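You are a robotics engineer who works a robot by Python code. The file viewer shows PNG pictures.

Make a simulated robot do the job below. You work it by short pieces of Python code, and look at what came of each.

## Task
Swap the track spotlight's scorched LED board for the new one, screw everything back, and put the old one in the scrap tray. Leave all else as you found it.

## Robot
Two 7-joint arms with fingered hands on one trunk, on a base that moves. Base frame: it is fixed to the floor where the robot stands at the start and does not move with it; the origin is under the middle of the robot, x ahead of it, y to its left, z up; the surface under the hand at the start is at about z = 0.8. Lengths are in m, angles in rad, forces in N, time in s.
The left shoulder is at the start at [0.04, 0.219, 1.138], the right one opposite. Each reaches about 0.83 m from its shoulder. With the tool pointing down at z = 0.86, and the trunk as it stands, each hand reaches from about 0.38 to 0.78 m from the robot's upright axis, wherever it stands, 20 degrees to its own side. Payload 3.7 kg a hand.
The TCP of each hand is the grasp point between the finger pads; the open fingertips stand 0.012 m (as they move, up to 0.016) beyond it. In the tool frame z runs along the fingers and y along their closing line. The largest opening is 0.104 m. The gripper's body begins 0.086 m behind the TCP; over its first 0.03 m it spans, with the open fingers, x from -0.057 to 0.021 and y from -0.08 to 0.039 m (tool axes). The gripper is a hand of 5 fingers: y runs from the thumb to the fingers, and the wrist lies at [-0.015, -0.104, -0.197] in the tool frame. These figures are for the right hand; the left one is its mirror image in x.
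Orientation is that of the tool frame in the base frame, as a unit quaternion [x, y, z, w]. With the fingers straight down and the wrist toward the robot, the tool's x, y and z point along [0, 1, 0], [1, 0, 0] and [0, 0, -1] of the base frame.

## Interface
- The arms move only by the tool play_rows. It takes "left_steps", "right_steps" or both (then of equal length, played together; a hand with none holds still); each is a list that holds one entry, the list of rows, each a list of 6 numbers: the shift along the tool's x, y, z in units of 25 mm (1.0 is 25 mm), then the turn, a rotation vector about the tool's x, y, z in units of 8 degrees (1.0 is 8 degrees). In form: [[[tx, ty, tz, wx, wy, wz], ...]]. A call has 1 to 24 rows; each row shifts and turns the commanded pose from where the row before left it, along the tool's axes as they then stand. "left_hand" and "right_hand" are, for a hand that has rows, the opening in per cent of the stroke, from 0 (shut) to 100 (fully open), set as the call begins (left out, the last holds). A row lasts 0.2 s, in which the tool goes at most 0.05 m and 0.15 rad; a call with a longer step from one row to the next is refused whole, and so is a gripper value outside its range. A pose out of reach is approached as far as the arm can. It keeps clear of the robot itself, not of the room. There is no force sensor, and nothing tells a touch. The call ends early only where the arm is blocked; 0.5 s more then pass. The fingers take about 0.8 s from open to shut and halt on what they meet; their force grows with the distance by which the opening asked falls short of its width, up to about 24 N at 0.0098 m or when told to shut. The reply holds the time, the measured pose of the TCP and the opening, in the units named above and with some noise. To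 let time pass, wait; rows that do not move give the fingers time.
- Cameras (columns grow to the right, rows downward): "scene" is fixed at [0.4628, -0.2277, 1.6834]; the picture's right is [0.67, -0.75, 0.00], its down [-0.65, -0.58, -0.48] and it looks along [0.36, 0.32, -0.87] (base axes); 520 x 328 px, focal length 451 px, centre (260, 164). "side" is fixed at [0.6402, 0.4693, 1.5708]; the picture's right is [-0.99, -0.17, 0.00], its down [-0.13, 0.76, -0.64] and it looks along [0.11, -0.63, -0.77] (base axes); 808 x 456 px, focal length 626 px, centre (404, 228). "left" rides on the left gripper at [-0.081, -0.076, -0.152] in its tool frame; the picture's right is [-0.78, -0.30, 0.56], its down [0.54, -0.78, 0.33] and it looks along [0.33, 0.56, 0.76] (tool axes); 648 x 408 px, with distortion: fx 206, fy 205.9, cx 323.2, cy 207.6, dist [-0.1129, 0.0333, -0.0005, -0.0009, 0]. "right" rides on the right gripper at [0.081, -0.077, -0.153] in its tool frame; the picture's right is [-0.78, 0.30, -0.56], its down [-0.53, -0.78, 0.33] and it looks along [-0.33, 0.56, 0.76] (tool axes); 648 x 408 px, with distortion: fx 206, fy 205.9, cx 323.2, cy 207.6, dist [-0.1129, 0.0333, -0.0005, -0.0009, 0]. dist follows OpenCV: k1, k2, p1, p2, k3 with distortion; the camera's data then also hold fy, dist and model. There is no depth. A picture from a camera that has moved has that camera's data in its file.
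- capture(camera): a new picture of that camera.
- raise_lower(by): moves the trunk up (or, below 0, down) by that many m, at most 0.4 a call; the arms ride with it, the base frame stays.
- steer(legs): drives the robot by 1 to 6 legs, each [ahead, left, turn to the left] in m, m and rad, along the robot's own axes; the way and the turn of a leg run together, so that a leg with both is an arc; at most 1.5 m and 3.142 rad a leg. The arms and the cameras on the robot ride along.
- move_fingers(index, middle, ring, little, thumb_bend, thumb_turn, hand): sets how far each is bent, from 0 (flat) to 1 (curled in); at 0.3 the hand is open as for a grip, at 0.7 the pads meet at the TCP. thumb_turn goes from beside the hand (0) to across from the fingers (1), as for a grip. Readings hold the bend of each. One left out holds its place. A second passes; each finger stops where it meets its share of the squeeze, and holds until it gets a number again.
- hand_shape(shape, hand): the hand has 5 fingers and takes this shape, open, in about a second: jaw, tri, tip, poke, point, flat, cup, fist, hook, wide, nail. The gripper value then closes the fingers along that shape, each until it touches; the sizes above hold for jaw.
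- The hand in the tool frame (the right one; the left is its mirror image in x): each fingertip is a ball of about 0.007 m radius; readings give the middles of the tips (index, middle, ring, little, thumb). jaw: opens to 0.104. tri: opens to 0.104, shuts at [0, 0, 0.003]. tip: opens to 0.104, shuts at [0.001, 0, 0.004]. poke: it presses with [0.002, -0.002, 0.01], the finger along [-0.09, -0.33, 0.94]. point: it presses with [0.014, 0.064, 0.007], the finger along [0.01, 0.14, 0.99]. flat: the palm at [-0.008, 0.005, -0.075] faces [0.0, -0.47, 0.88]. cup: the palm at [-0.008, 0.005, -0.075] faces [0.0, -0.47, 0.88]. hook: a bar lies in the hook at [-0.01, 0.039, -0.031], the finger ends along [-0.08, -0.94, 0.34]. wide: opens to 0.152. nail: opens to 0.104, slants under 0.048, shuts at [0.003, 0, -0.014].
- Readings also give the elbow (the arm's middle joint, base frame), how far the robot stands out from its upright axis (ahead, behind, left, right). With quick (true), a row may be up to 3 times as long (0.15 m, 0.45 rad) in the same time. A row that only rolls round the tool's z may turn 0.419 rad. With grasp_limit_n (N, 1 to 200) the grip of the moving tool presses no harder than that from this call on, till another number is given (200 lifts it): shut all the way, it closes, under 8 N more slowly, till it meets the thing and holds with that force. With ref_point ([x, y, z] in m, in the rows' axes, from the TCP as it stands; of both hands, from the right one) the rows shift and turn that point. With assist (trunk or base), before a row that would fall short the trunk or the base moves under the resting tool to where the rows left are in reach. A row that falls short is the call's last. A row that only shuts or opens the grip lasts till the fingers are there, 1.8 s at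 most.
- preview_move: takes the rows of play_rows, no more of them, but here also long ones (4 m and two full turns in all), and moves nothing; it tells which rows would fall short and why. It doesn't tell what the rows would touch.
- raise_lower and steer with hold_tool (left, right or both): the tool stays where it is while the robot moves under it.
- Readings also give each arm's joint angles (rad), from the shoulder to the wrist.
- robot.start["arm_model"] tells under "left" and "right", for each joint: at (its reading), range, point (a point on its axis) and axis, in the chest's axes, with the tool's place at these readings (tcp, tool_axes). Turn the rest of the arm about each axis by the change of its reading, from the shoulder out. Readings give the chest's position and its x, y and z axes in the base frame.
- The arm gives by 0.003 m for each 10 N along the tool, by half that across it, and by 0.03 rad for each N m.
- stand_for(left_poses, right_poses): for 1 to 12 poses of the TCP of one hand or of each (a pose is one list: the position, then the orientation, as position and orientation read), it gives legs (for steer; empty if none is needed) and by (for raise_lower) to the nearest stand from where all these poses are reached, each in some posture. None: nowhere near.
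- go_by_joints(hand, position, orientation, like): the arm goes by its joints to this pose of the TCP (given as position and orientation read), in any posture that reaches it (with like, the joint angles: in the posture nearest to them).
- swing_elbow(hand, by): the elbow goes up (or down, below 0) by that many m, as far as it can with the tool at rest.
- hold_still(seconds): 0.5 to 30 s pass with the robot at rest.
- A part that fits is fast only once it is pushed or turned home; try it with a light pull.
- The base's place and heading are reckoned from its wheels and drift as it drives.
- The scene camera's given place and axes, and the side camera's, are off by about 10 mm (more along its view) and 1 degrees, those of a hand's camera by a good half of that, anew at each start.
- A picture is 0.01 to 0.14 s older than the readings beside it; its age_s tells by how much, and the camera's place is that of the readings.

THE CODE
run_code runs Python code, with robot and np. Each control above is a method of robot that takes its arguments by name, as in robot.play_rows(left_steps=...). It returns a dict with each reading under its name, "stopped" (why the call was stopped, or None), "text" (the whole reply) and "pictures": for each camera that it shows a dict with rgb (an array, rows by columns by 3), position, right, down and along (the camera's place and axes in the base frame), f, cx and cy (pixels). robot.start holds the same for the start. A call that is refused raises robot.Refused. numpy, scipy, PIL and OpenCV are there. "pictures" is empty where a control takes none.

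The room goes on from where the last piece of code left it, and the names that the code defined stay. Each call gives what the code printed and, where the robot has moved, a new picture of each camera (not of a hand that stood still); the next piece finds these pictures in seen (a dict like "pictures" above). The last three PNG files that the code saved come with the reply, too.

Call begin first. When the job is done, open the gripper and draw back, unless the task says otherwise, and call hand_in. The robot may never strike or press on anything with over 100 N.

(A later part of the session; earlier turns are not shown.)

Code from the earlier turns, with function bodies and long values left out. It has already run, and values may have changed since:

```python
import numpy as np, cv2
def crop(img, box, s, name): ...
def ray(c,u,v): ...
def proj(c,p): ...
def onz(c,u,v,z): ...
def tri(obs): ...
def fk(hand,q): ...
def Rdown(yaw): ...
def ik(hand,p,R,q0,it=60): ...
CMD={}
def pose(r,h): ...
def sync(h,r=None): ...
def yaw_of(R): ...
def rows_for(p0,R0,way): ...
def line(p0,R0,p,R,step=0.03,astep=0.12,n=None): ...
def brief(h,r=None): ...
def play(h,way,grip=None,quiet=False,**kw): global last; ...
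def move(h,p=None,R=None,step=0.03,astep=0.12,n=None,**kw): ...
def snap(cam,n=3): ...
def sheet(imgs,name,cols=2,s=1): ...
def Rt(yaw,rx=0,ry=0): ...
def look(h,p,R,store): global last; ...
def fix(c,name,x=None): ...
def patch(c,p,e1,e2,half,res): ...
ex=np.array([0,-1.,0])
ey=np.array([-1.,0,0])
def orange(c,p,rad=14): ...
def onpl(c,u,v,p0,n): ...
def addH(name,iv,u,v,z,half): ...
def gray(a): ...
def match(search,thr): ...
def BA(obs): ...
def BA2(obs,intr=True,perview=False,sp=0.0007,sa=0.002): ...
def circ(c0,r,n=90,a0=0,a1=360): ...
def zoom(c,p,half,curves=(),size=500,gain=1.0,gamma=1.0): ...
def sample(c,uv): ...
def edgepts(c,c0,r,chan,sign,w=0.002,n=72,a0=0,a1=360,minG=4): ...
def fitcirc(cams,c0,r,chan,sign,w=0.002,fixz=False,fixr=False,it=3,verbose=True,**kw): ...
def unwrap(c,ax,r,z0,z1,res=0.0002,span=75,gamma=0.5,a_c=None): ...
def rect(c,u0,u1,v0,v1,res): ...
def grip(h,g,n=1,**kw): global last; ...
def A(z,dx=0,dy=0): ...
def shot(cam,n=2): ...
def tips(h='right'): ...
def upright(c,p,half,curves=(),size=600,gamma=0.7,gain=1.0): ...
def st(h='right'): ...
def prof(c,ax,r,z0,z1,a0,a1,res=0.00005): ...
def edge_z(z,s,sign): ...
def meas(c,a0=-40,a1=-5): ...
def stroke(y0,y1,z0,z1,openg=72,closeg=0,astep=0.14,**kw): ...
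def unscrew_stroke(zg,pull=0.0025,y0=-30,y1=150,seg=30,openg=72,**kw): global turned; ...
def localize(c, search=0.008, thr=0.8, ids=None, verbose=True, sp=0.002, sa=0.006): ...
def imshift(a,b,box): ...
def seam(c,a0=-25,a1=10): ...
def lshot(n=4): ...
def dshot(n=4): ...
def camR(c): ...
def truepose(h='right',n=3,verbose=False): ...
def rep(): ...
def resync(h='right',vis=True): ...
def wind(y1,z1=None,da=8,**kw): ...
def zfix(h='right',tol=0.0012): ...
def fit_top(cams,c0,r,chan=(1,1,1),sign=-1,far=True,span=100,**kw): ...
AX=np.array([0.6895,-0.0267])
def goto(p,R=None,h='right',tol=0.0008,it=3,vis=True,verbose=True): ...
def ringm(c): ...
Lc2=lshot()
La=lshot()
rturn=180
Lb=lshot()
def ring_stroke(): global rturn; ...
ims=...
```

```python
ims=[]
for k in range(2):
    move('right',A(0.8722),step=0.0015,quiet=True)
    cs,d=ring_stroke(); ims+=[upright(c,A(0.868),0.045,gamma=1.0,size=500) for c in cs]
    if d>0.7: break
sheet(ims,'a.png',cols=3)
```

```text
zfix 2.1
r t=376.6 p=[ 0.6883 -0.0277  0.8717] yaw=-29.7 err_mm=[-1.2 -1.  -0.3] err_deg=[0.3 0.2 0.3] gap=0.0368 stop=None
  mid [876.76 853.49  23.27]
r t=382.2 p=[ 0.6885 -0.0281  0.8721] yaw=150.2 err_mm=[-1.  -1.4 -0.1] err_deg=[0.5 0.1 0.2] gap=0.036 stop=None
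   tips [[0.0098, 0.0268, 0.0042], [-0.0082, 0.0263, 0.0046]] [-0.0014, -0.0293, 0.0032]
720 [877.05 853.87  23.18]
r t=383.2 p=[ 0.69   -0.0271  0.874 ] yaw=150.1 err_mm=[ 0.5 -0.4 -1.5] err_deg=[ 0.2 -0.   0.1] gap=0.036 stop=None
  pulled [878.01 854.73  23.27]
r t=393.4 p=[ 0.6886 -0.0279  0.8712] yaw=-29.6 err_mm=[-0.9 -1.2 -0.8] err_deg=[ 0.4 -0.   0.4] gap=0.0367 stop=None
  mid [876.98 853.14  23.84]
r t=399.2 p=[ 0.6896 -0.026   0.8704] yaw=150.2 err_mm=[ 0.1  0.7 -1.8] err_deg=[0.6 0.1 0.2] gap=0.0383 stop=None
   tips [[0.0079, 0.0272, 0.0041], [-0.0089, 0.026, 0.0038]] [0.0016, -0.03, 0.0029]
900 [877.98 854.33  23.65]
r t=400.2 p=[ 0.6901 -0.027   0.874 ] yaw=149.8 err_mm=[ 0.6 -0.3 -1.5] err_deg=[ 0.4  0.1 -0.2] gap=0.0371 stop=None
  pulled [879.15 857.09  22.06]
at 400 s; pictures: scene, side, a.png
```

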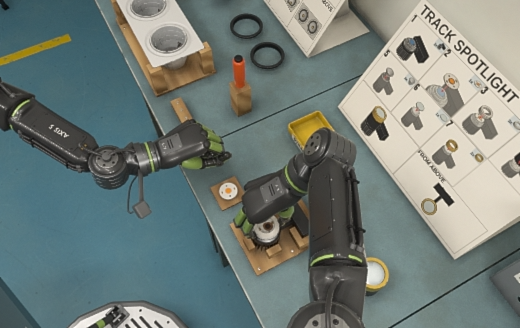

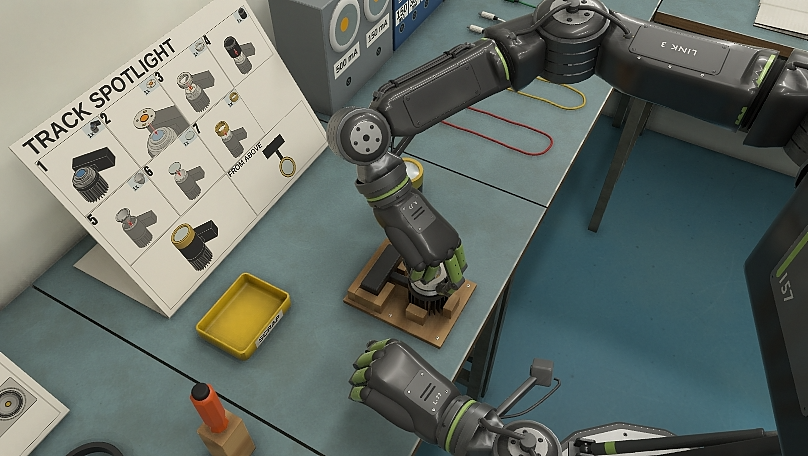

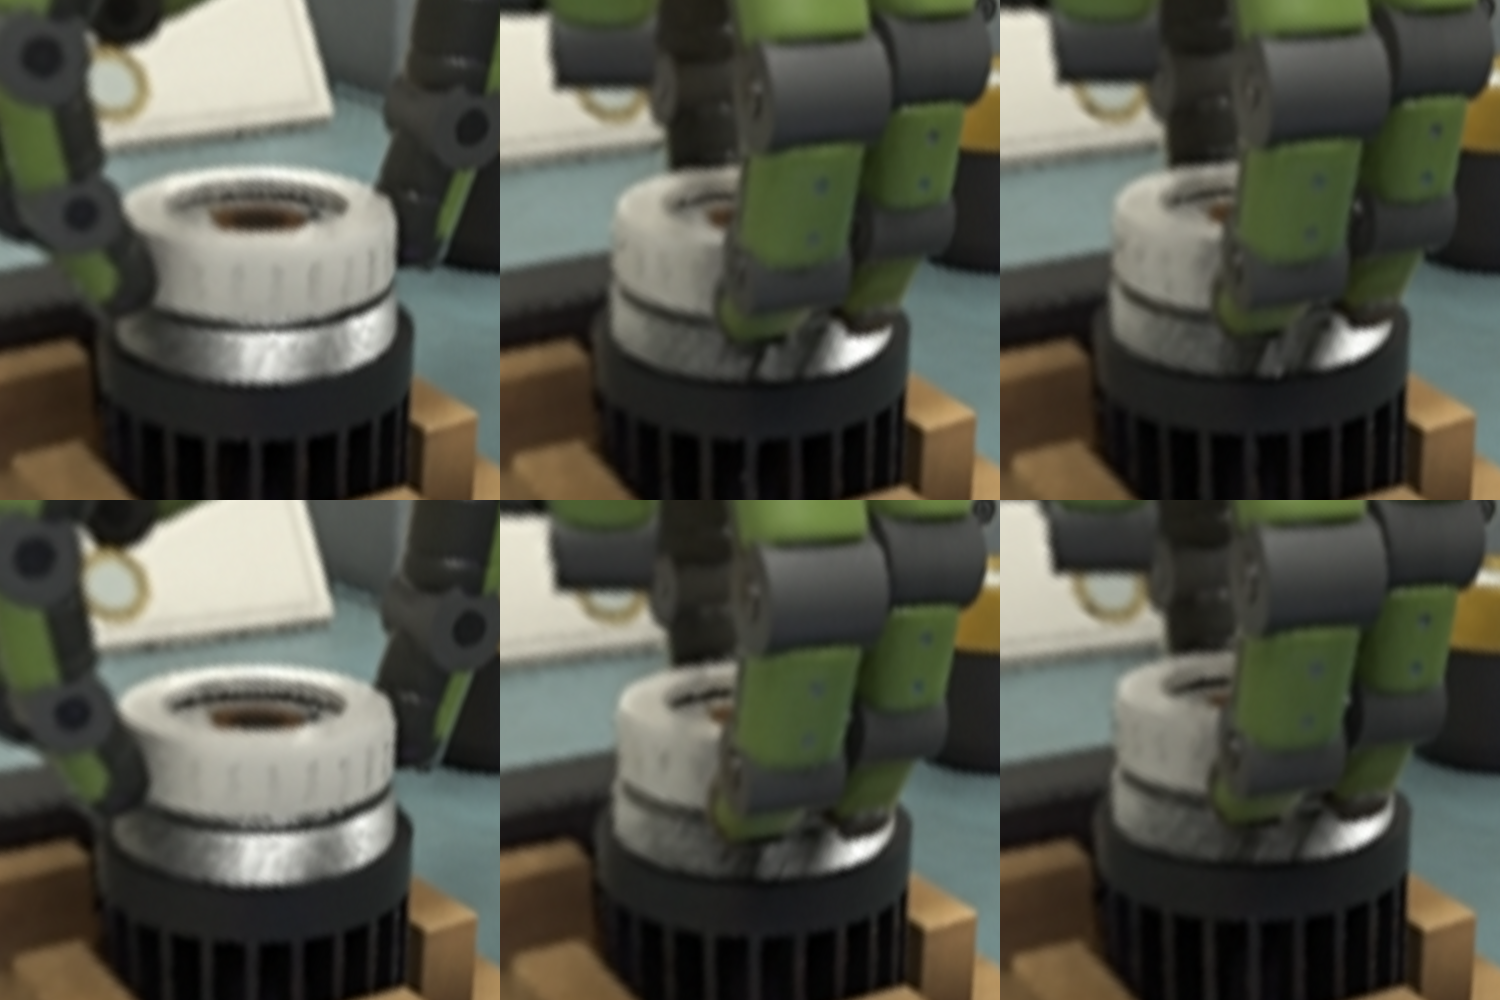

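```python
def ringm(c):
    z,s=prof(c,AX,0.0248,0.850,0.860,-35,15); zb=edge_z(z,s.mean(1),1)
    z,s=prof(c,AX,0.0245,zb+0.019,zb+0.029,-35,-12); zt=edge_z(z,s.mean(1),1)
    return np.round([zt*1000,zb*1000,(zt-zb)*1000],2)
def ring_stroke(zg):
    global rturn
    grip('right',64); wind(60,zg); zfix(); wind(-30,zg); 
    grip('right',0,n=3); brief('right')
    wind(60,zg); La=lshot(); print('  mid',ringm(La))
    wind(150,zg+0.0003); rturn+=180; st()
    Lb=lshot(); m0=ringm(Lb); print(rturn,m0)
    move('right',A(zg+0.004),step=0.0015)
    Lc=lshot(); m=ringm(Lc); print('  pulled',m)
    return [La,Lb,Lc], m[2]-m0[2]
move('right',A(0.8712),step=0.0015)
cs,d=ring_stroke(0.8742)
sheet([upright(c,A(0.868),0.045,gamma=1.0,size=500) for c in cs],'a.png',cols=3)
```

```text
r t=401.4 p=[ 0.6887 -0.0264  0.8734] yaw=150.0 err_mm=[-0.8  0.3  2.2] err_deg=[ 0.4 -0.2  0. ] gap=0.0364 stop=None
zfix -1.6
r t=411.0 p=[ 0.6895 -0.0254  0.8746] yaw=-29.9 err_mm=[0.  1.3 0.4] err_deg=[ 0.6 -0.2  0.1] gap=0.0381 stop=None
  mid [878.5  853.92  24.58]
r t=416.9 p=[ 0.6883 -0.0249  0.8751] yaw=150.2 err_mm=[-1.2  1.8  0.6] err_deg=[0.4 0.1 0.2] gap=0.0373 stop=None
   tips [[0.0089, 0.0257, 0.0041], [-0.0091, 0.0272, 0.004]] [0.0003, -0.0287, 0.0042]
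1080 [877.93 853.89  24.04]
r t=417.8 p=[ 0.6886 -0.0263  0.8772] yaw=150.0 err_mm=[-0.9  0.4 -1. ] err_deg=[0.4 0.1 0. ] gap=0.0373 stop=None
  pulled [880.47 854.05  26.42]
at 418 s; pictures: scene, right, side, a.png
```

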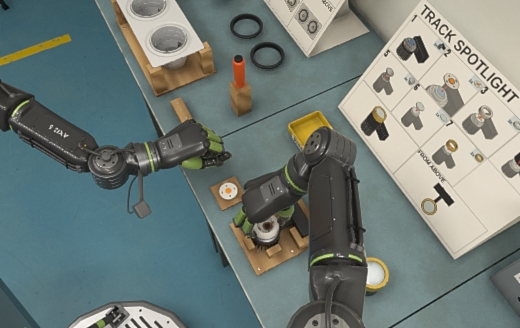

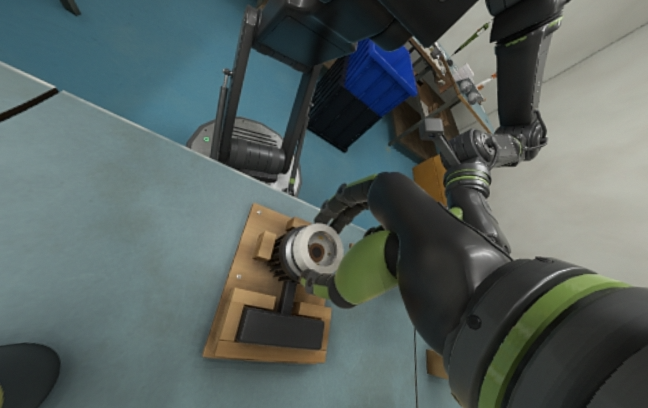

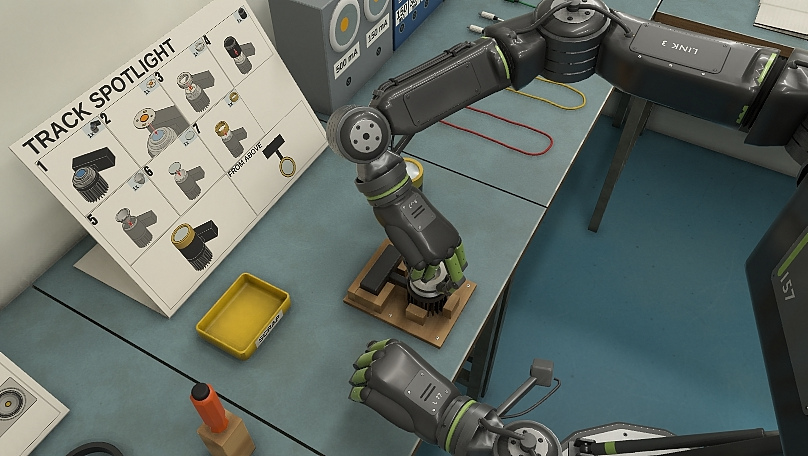

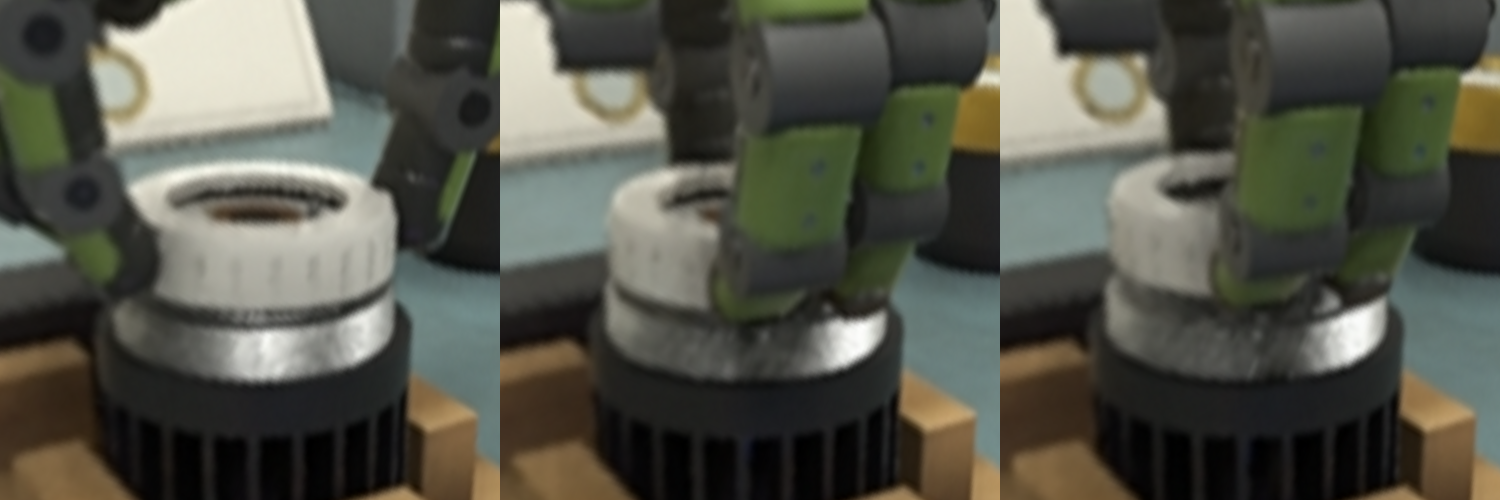

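```python
ims=[]
for z in [0.884,0.895]:
    move('right',A(z),step=0.0012)
    ims.append(upright(lshot(),A(0.875),0.045,gamma=1.0,size=600))
move('right',A(0.92),step=0.005)
wind(30); brief('right')
La=lshot(); ims.append(upright(La,A(0.89),0.045,gamma=1.0,size=600))
Rring0=shot('right',4)
sheet(ims,'a.png',cols=3)
```

```text
r t=419.3 p=[ 0.6886 -0.0265  0.8841] yaw=150.0 err_mm=[-0.9  0.2  0.1] err_deg=[0.5 0.  0. ] gap=0.0373 stop=None
r t=421.5 p=[ 0.689  -0.0264  0.8954] yaw=149.9 err_mm=[-0.5  0.3  0.4] err_deg=[ 0.5  0.1 -0.1] gap=0.0373 stop=None
r t=423.2 p=[ 0.6894 -0.0269  0.9202] yaw=149.9 err_mm=[-0.1 -0.2  0.2] err_deg=[ 0.5  0.1 -0.1] gap=0.0373 stop=None
r t=426.5 p=[ 0.6896 -0.0261  0.9189] yaw=30.2 err_mm=[ 0.1  0.6 -1.1] err_deg=[0.4 0.  0.2] gap=0.0372 stop=None
at 427 s; pictures: scene, right, side, a.png
```

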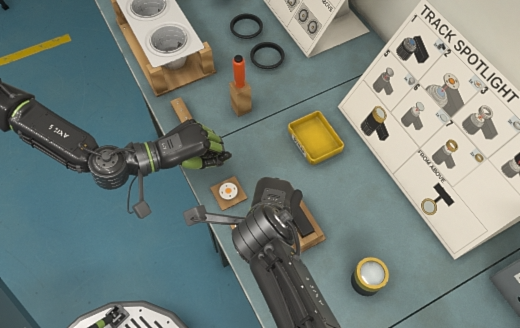

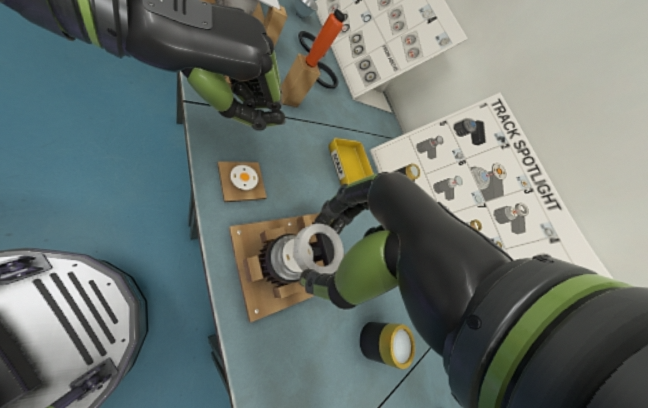

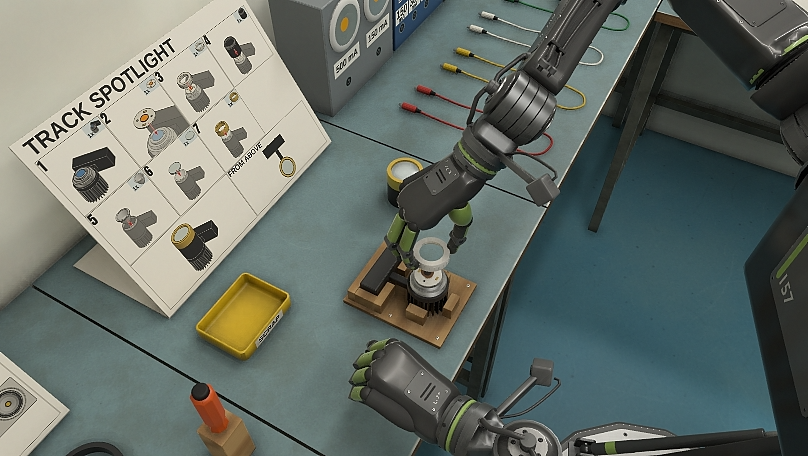

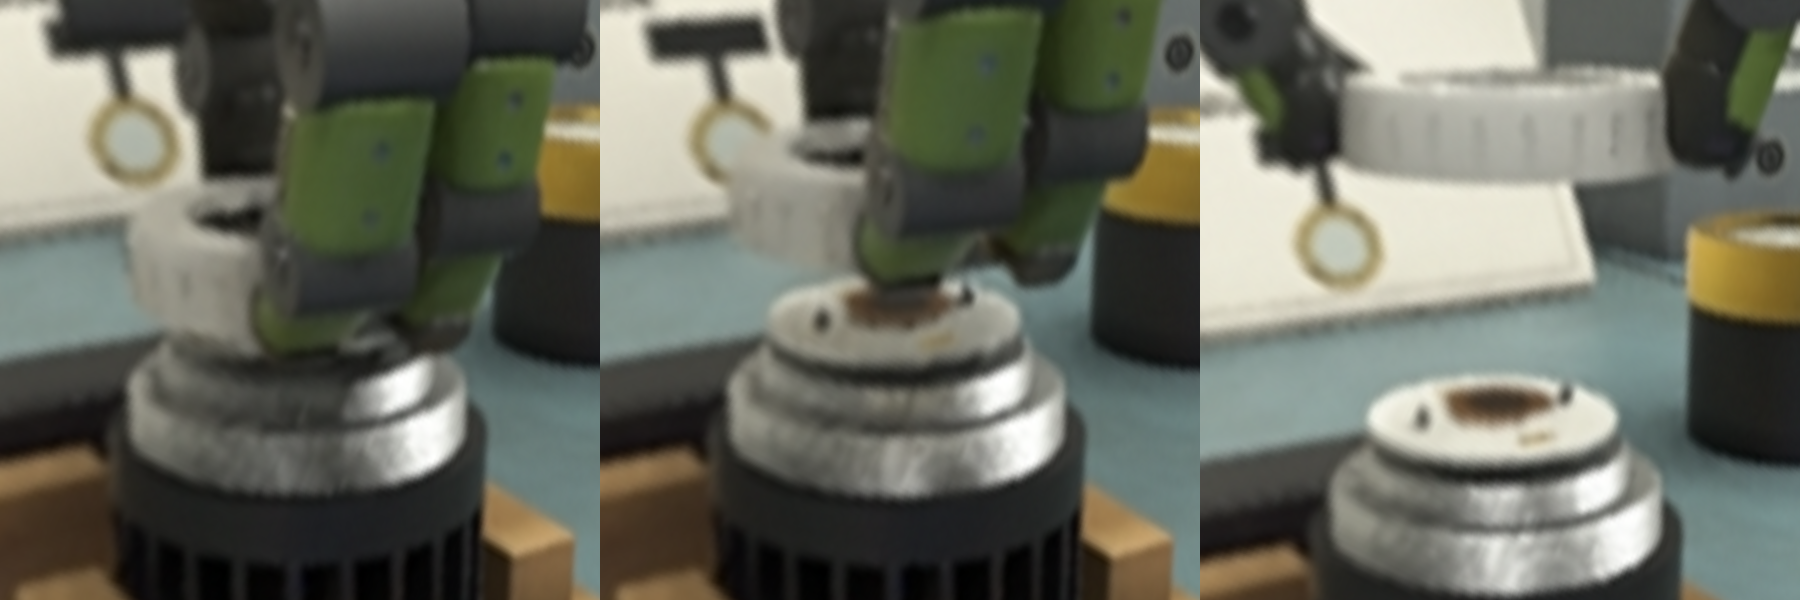

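```python
PR=np.array([0.635,-0.165])
move('right',[*PR,0.92],step=0.02)
move('right',[*PR,0.83],step=0.015)
move('right',[*PR,0.817],step=0.004)
move('right',[*PR,0.8125],step=0.0015); st()
Da=dshot(); Ra=localize(shot('right',3))
sheet([upright(c,[*PR,0.81],0.05,[circ([*PR,0.801],0.0245,40)],gamma=1) for c in [Da,Ra]],'a.png',cols=2)
```

```text
r t=428.7 p=[ 0.636  -0.1662  0.9185] yaw=30.3 err_mm=[ 1.  -1.2 -1.5] err_deg=[0.3 0.1 0.3] gap=0.0368 stop=None
r t=430.4 p=[ 0.6359 -0.165   0.8294] yaw=30.3 err_mm=[ 0.9  0.  -0.6] err_deg=[0.3 0.1 0.3] gap=0.0368 stop=None
r t=431.6 p=[ 0.6358 -0.1645  0.8168] yaw=30.1 err_mm=[ 0.8  0.5 -0.2] err_deg=[0.3 0.1 0.1] gap=0.0368 stop=None
r t=432.7 p=[ 0.6358 -0.1649  0.8117] yaw=30.3 err_mm=[ 0.8  0.1 -0.8] err_deg=[ 0.3 -0.2  0.3] gap=0.0368 stop=None
r t=432.7 p=[ 0.6358 -0.1649  0.8117] yaw=30.3 err_mm=[ 0.8  0.1 -0.8] err_deg=[ 0.3 -0.2  0.3] gap=0.0368 stop=None
   tips [[0.0083, 0.0255, 0.0038], [-0.0091, 0.0272, 0.004]] [-0.0013, -0.0292, 0.0029]
['sh0', 'sh1', 'sh2', 'sh3', 'sh4', 'sh5', 'sh6', 'sh7'] shift mm [-0.1 -2.   0.9] rot [ 0.21 -0.26 -0.08] res 0.07
at 433 s; pictures: scene, right, side, a.png
```

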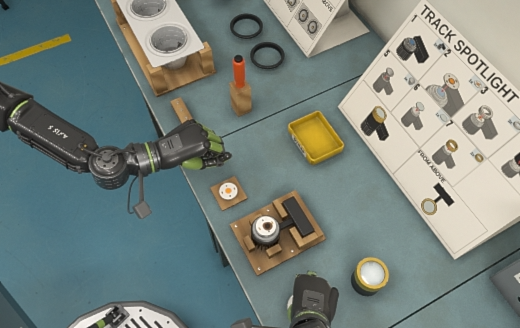

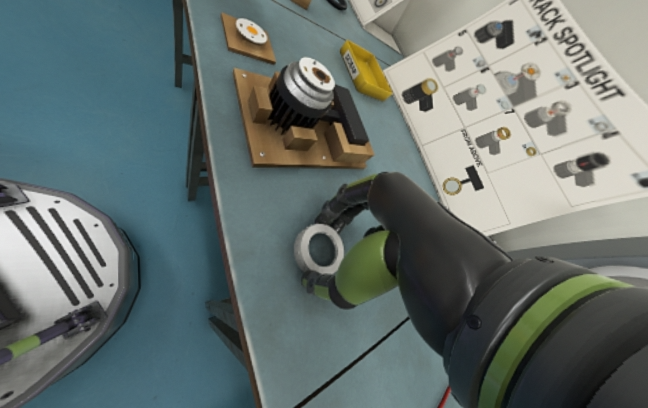

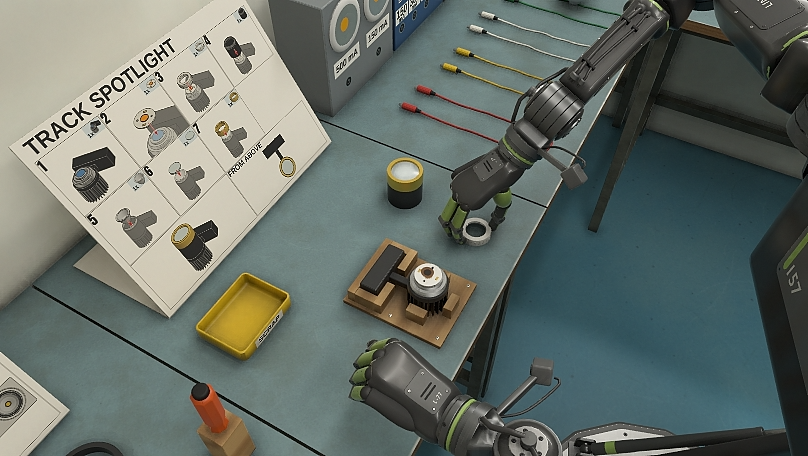

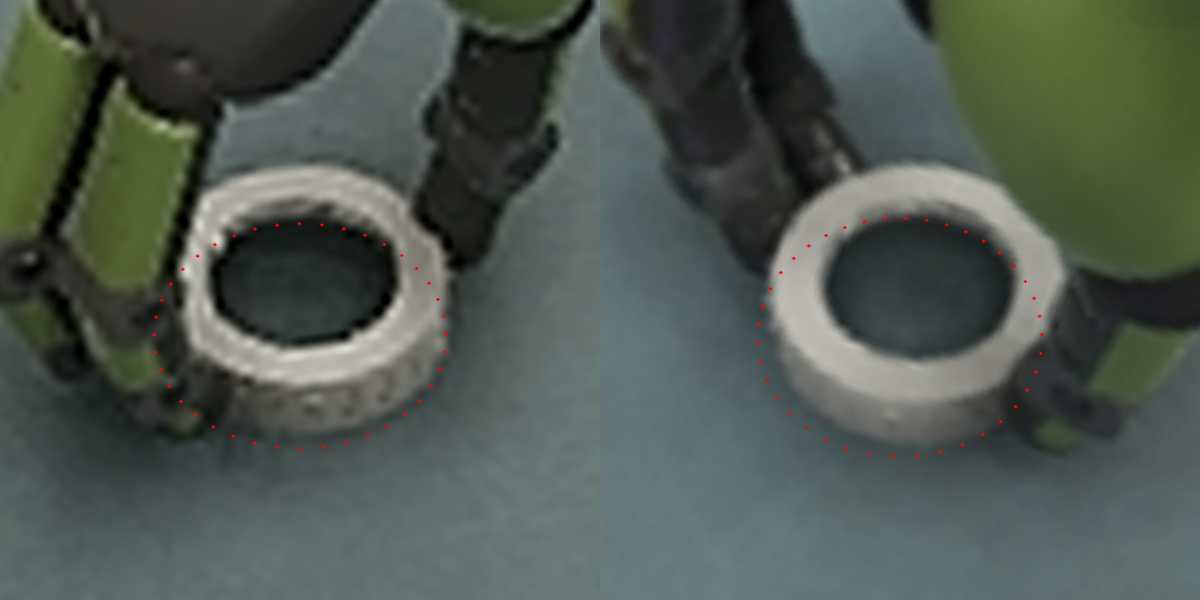

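```python
move('right',[*PR,0.8118],step=0.001)
grip('right',64,n=2)
move('right',[*PR,0.90],step=0.012)
V=[]
# close views: camera tilted in toward the seat
move('right',[0.74,-0.12,0.90],20); V.append(localize(shot('right',6)))
move('right',[0.77,-0.10,0.90],Rt(20,0,-20)); V.append(localize(shot('right',6)))
print(V[-1]['position'])
V+= [lshot(6),dshot(6)]
sheet([upright(c,A(0.870),0.03,gamma=1.0) for c in V],'a.png',cols=2)
```

```text
r t=433.2 p=[ 0.6357 -0.1647  0.811 ] yaw=30.3 err_mm=[ 0.7  0.3 -0.8] err_deg=[0.6 0.1 0.3] gap=0.0368 stop=None
r t=437.0 p=[ 0.6344 -0.1661  0.8998] yaw=30.3 err_mm=[-0.6 -1.1 -0.2] err_deg=[ 0.5 -0.1  0.3] gap=0.0664 stop=None
r t=438.5 p=[ 0.7402 -0.1203  0.8987] yaw=20.1 err_mm=[ 0.2 -0.3 -1.3] err_deg=[0.1 0.2 0.1] gap=0.0665 stop=None
['s2', 's3', 'sh0', 'sh1', 'sh2', 'sh3', 'sh4', 'sh5', 'sh6', 'sh8'] shift mm [0.8 0.1 1.5] rot [-0.06 -0.16  0.06] res 0.07
r t=439.5 p=[ 0.7709 -0.1     0.8997] yaw=20.9 err_mm=[ 0.9  0.  -0.3] err_deg=[ 0.5  0.1 -0.1] gap=0.0665 stop=None
['sh0', 'sh1', 'sh2', 'sh3', 'sh6', 'sh8'] shift mm [-0.3 -1.1 -0.6] rot [ 0.23 -0.28  0.08] res 0.12
[ 0.6232 -0.0524  1.0145]
at 439 s; pictures: scene, right, side, a.png
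```

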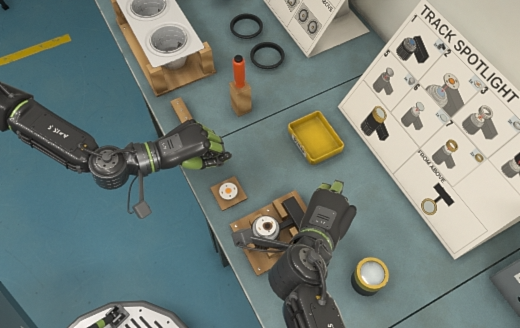

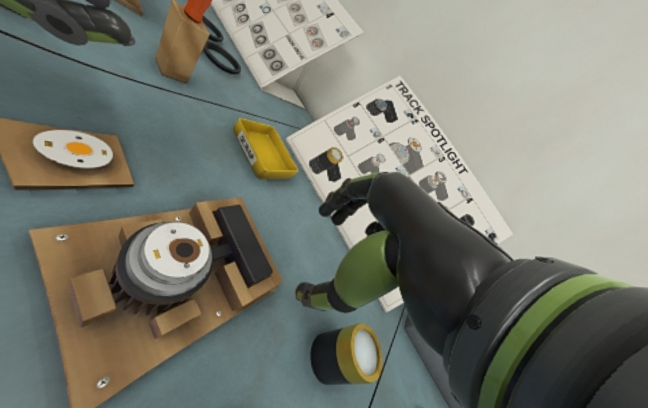

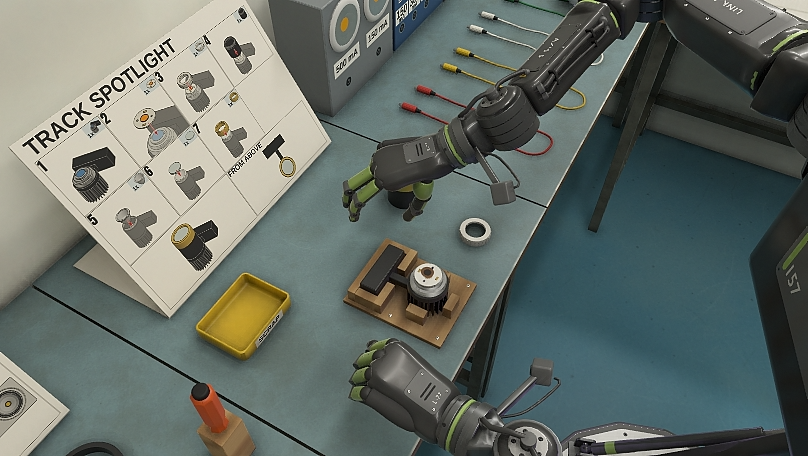

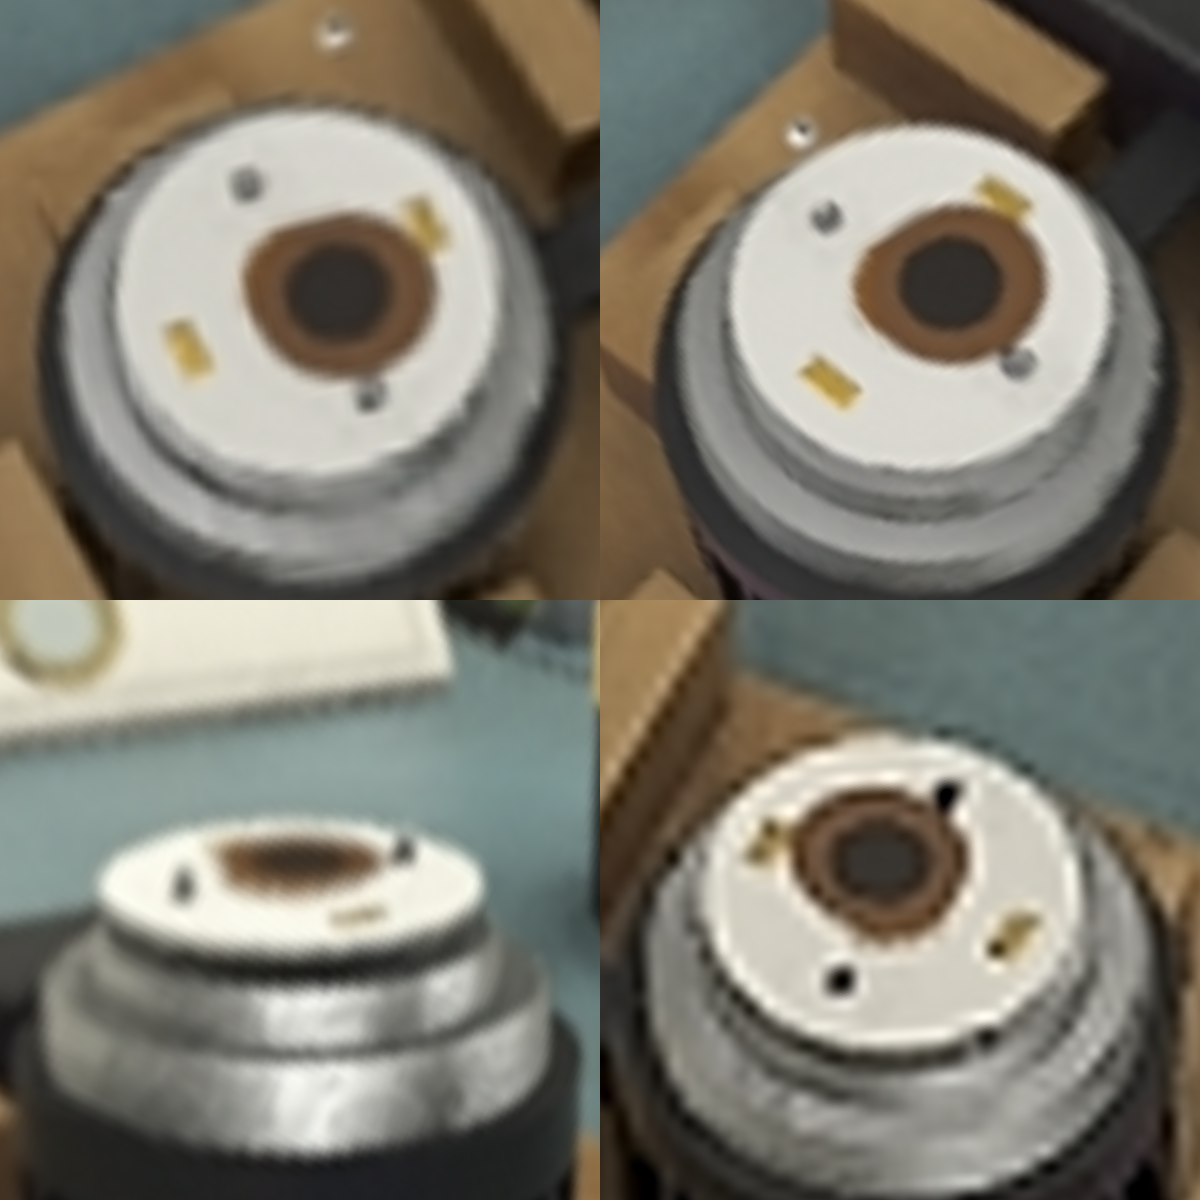

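```python
ob=fit_top([V[0],V[1],V[2],V[3]],[*AX,0.872],0.019,span=110)
move('right',[0.74,-0.10,0.92],20)
move('right',A(0.91),42); grip('right',38,n=2,grasp_limit_n=200); st()
p,R,Rr=truepose(); print('true',p)
La=lshot(6)
def zlines(c,p,zs,half=0.04):
    d=p-c['position']; rt=np.cross(d,[0,0,1]); rt/=np.linalg.norm(rt)
    return [np.array([[p[0],p[1],z]+rt*s for s in np.linspace(-half,half,25)]) for z in zs]
sheet([upright(La,p,0.04,zlines(La,p,[p[2],p[2]-0.005,p[2]-0.01])+[tips()[[0,1,4]]],size=900,gamma=0.6),
       upright(La,A(0.868),0.03,[circ(ob[:3],ob[3],40),circ([*ob[:2],0.868],0.020,40),circ([*ob[:2],0.8625],0.0248,40)],size=900,gamma=1.0)],'a.png',cols=2)
sheet([patch(c,ob[:3],ex,ey,0.025,0.0001) for c in [V[0],V[1],V[3]]],'b.png',cols=3)
```

```text
circle [690.43 -26.71 872.39  18.81] n 187 med 0.27
r t=440.4 p=[ 0.7387 -0.1007  0.9189] yaw=20.0 err_mm=[-1.3 -0.7 -1.1] err_deg=[ 0.3  0.2 -0. ] gap=0.0665 stop=None
r t=441.6 p=[ 0.6891 -0.028   0.9103] yaw=42.2 err_mm=[-0.4 -1.3  0.3] err_deg=[ 0.  -0.3  0.2] gap=0.0665 stop=None
r t=443.0 p=[ 0.6895 -0.0272  0.9099] yaw=42.1 err_mm=[ 0.  -0.5 -0.1] err_deg=[ 0.1 -0.2  0.1] gap=0.038 stop=None
   tips [[0.0084, 0.0274, 0.0043], [-0.0085, 0.0266, 0.0044]] [0.0002, -0.0284, 0.0033]
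true [ 0.6899 -0.0265  0.9102]
at 443 s; pictures: scene, right, side, a.png, b.png
```

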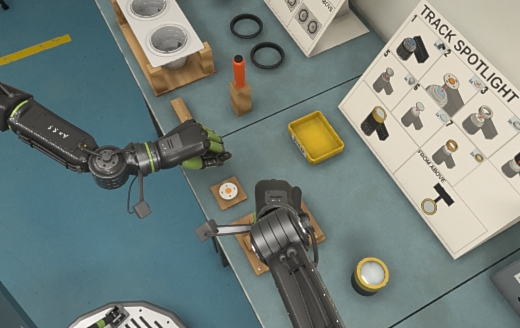

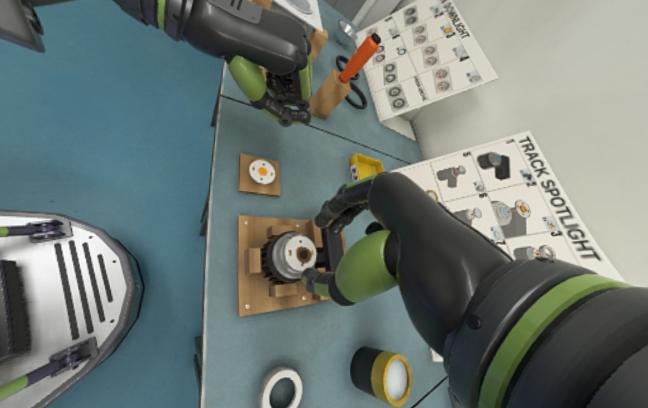

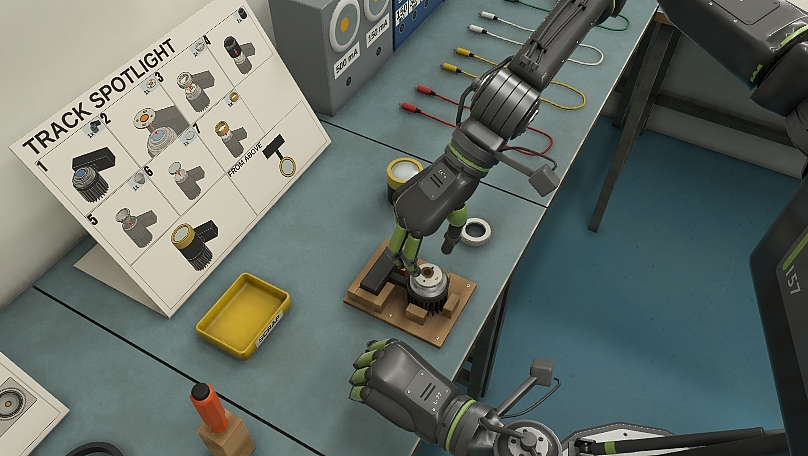

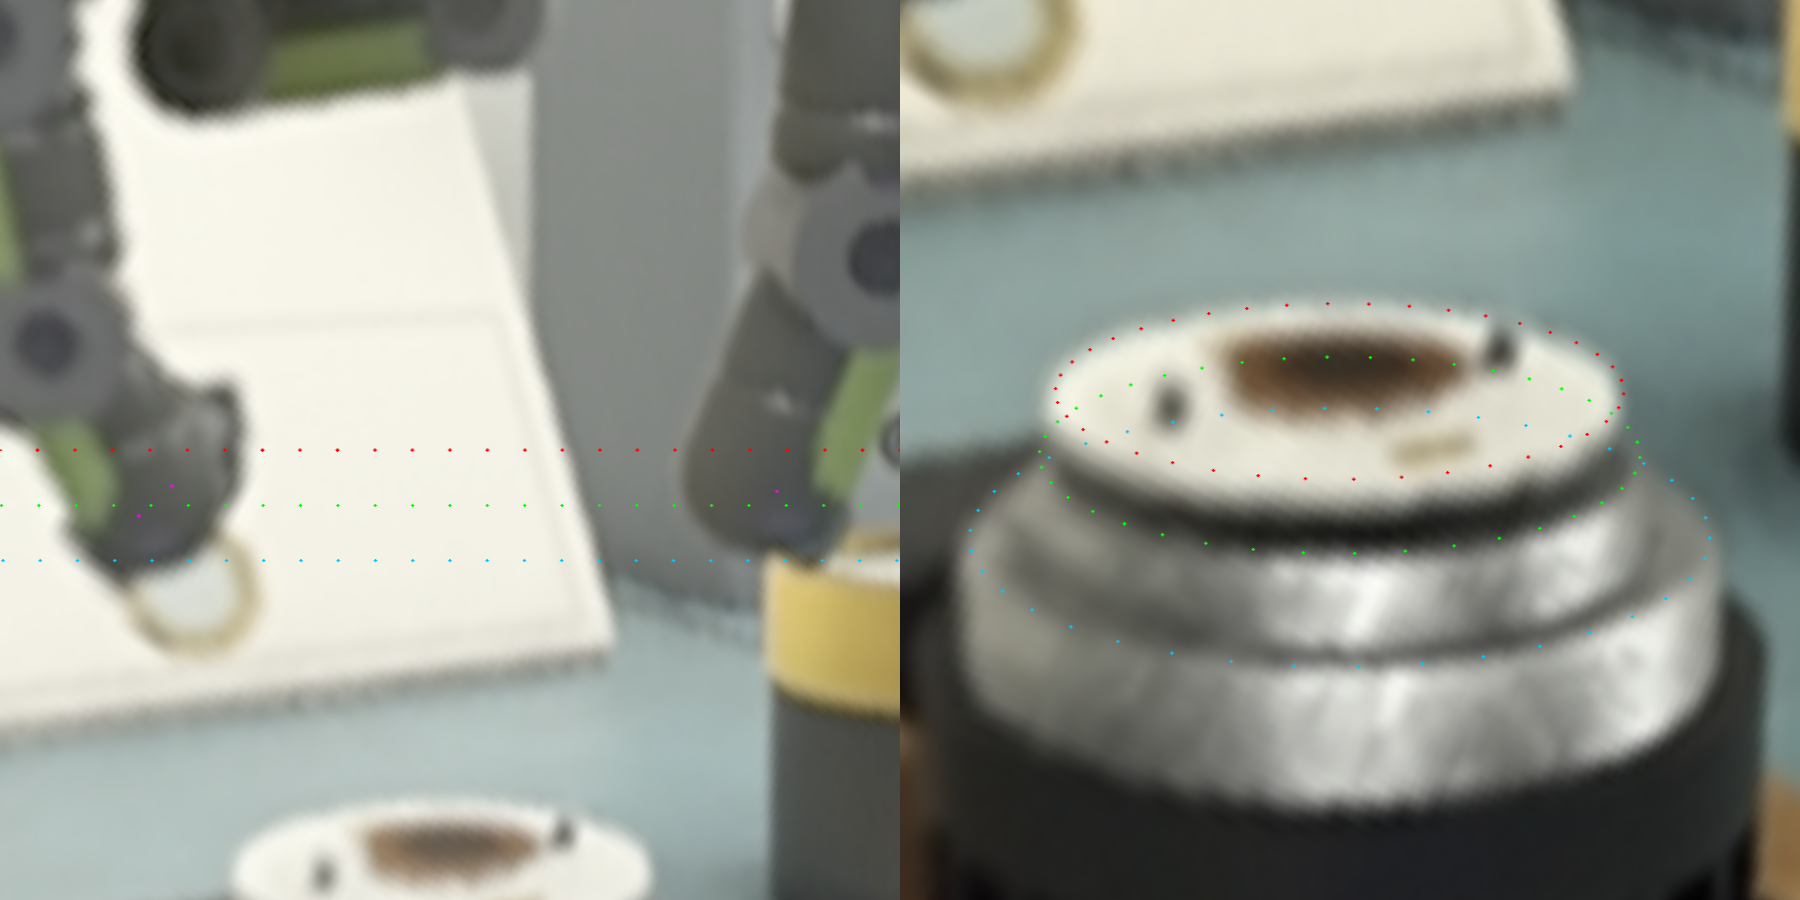

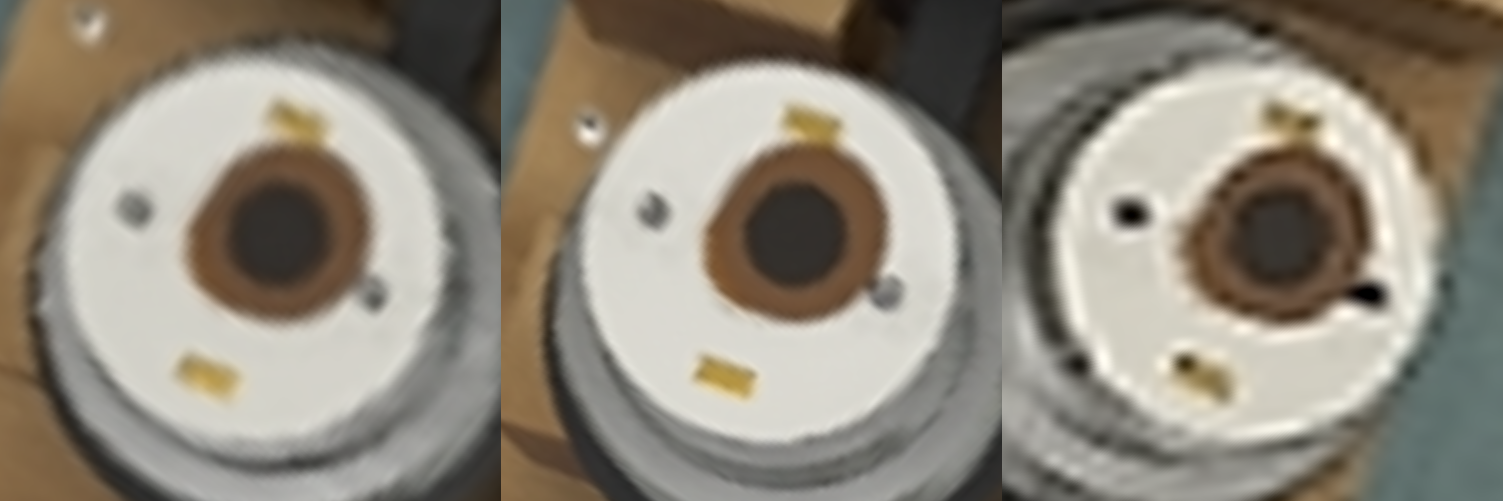

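```python
AX=np.array([0.6902,-0.0267])
grip('right',54)
move('right',A(0.885),step=0.008)
goto(A(0.8745),42,it=4,tol=0.0007)
La=lshot()
grip('right',0,n=3,grasp_limit_n=7); st()
last=robot.hold_still(seconds=0.5); st()
Lb=lshot(); Rb=shot('right',4)
sheet([upright(c,A(0.872),0.035,gamma=0.7) for c in [La,Lb,Rb]],'a.png',cols=3)
```

```text
r t=444.9 p=[ 0.69   -0.0274  0.8854] yaw=42.1 err_mm=[-0.2 -0.7  0.4] err_deg=[ 0.2 -0.1  0.1] gap=0.0553 stop=None
  goto err [-1.6 -0.3  1.2] [ 0.09 -0.12  0.14]
  goto err [ 1.2  0.5 -0.9] [ 0.19 -0.11  0.13]
  goto err [ 0.9 -0.8  0.6] [-0.07  0.16 -0.19]
  goto err [-0.4  0.1 -0.4] [ 0.01  0.15 -0.2 ]
r t=449.4 p=[ 0.6905 -0.0263  0.8737] yaw=41.8 err_mm=[ 0.3  0.4 -0.8] err_deg=[ 0.   0.1 -0.2] gap=0.0295 stop=None
   tips [[0.009, 0.0204, 0.0049], [-0.009, 0.0217, 0.0038]] [0.0003, -0.0248, 0.003]
r t=449.9 p=[ 0.6905 -0.0264  0.8737] yaw=41.8 err_mm=[ 0.3  0.3 -0.8] err_deg=[ 0.   0.1 -0.2] gap=0.0295 stop=None
   tips [[0.009, 0.0204, 0.0049], [-0.009, 0.0217, 0.0038]] [0.0003, -0.0248, 0.003]
at 450 s; pictures: scene, right, side, a.png
```

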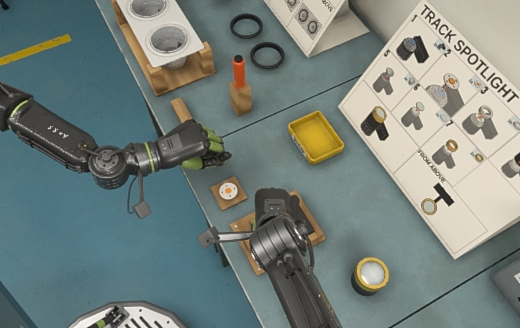

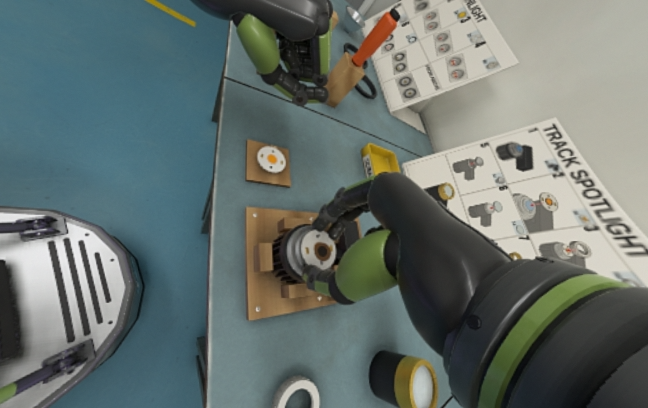

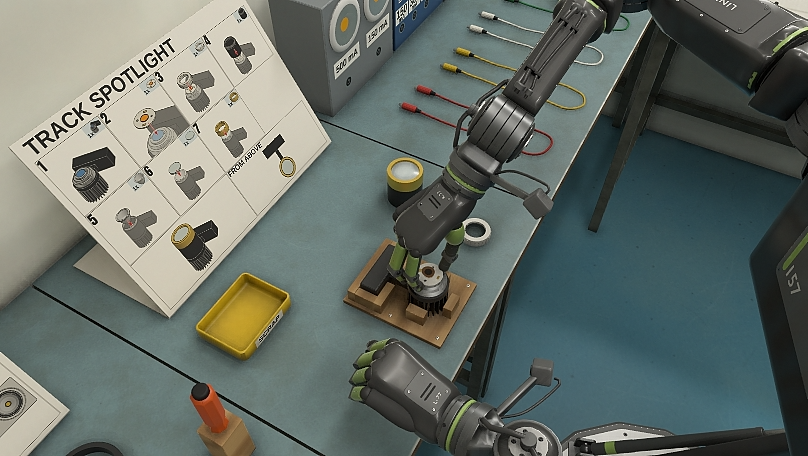

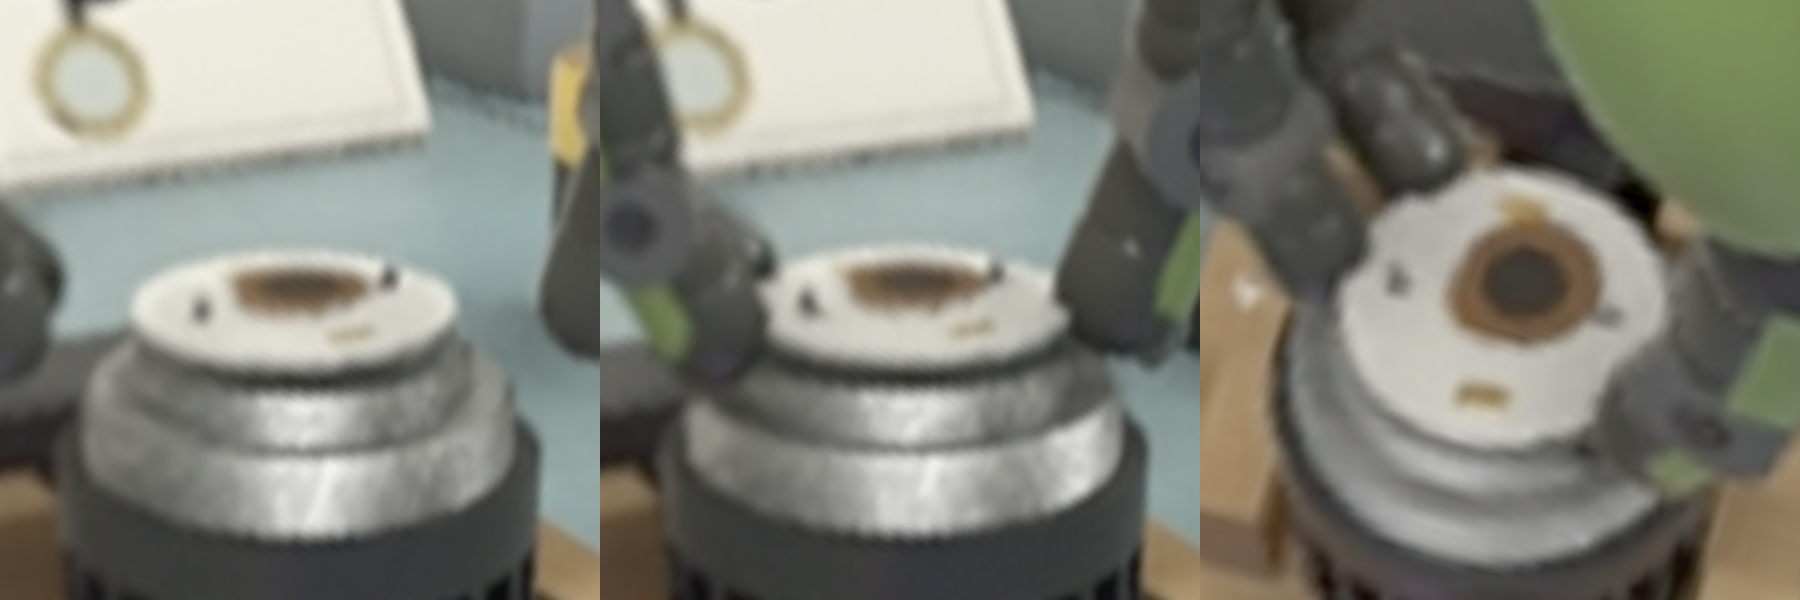

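```python
Rb_old=Rb; Lb_old=Lb
ims=[]
for z in [0.879,0.888]:
    move('right',A(z),step=0.001); st()
    c=lshot(); ims.append(upright(c,A(0.875),0.035,gamma=0.7))
ims.append(upright(shot('right',4),A(0.88),0.035))
sheet(ims,'a.png',cols=3)
```

```text
r t=451.4 p=[ 0.6893 -0.026   0.8785] yaw=41.8 err_mm=[-0.9  0.7 -0.5] err_deg=[ 0.   0.1 -0.2] gap=0.0271 stop=None
r t=451.4 p=[ 0.6893 -0.026   0.8785] yaw=41.8 err_mm=[-0.9  0.7 -0.5] err_deg=[ 0.   0.1 -0.2] gap=0.0271 stop=None
   tips [[0.0082, 0.019, 0.0042], [-0.0093, 0.02, 0.0034]] [-0.0002, -0.0186, 0.002]
r t=453.7 p=[ 0.6906 -0.0282  0.887 ] yaw=41.8 err_mm=[ 0.4 -1.5 -1. ] err_deg=[ 0.   0.1 -0.2] gap=0.0231 stop=None
r t=453.7 p=[ 0.6906 -0.0282  0.887 ] yaw=41.8 err_mm=[ 0.4 -1.5 -1. ] err_deg=[ 0.   0.1 -0.2] gap=0.0231 stop=None
   tips [[0.0083, 0.0184, 0.0043], [-0.0084, 0.0189, 0.0036]] [0.0002, -0.0195, 0.0032]
at 454 s; pictures: scene, right, side, a.png
```

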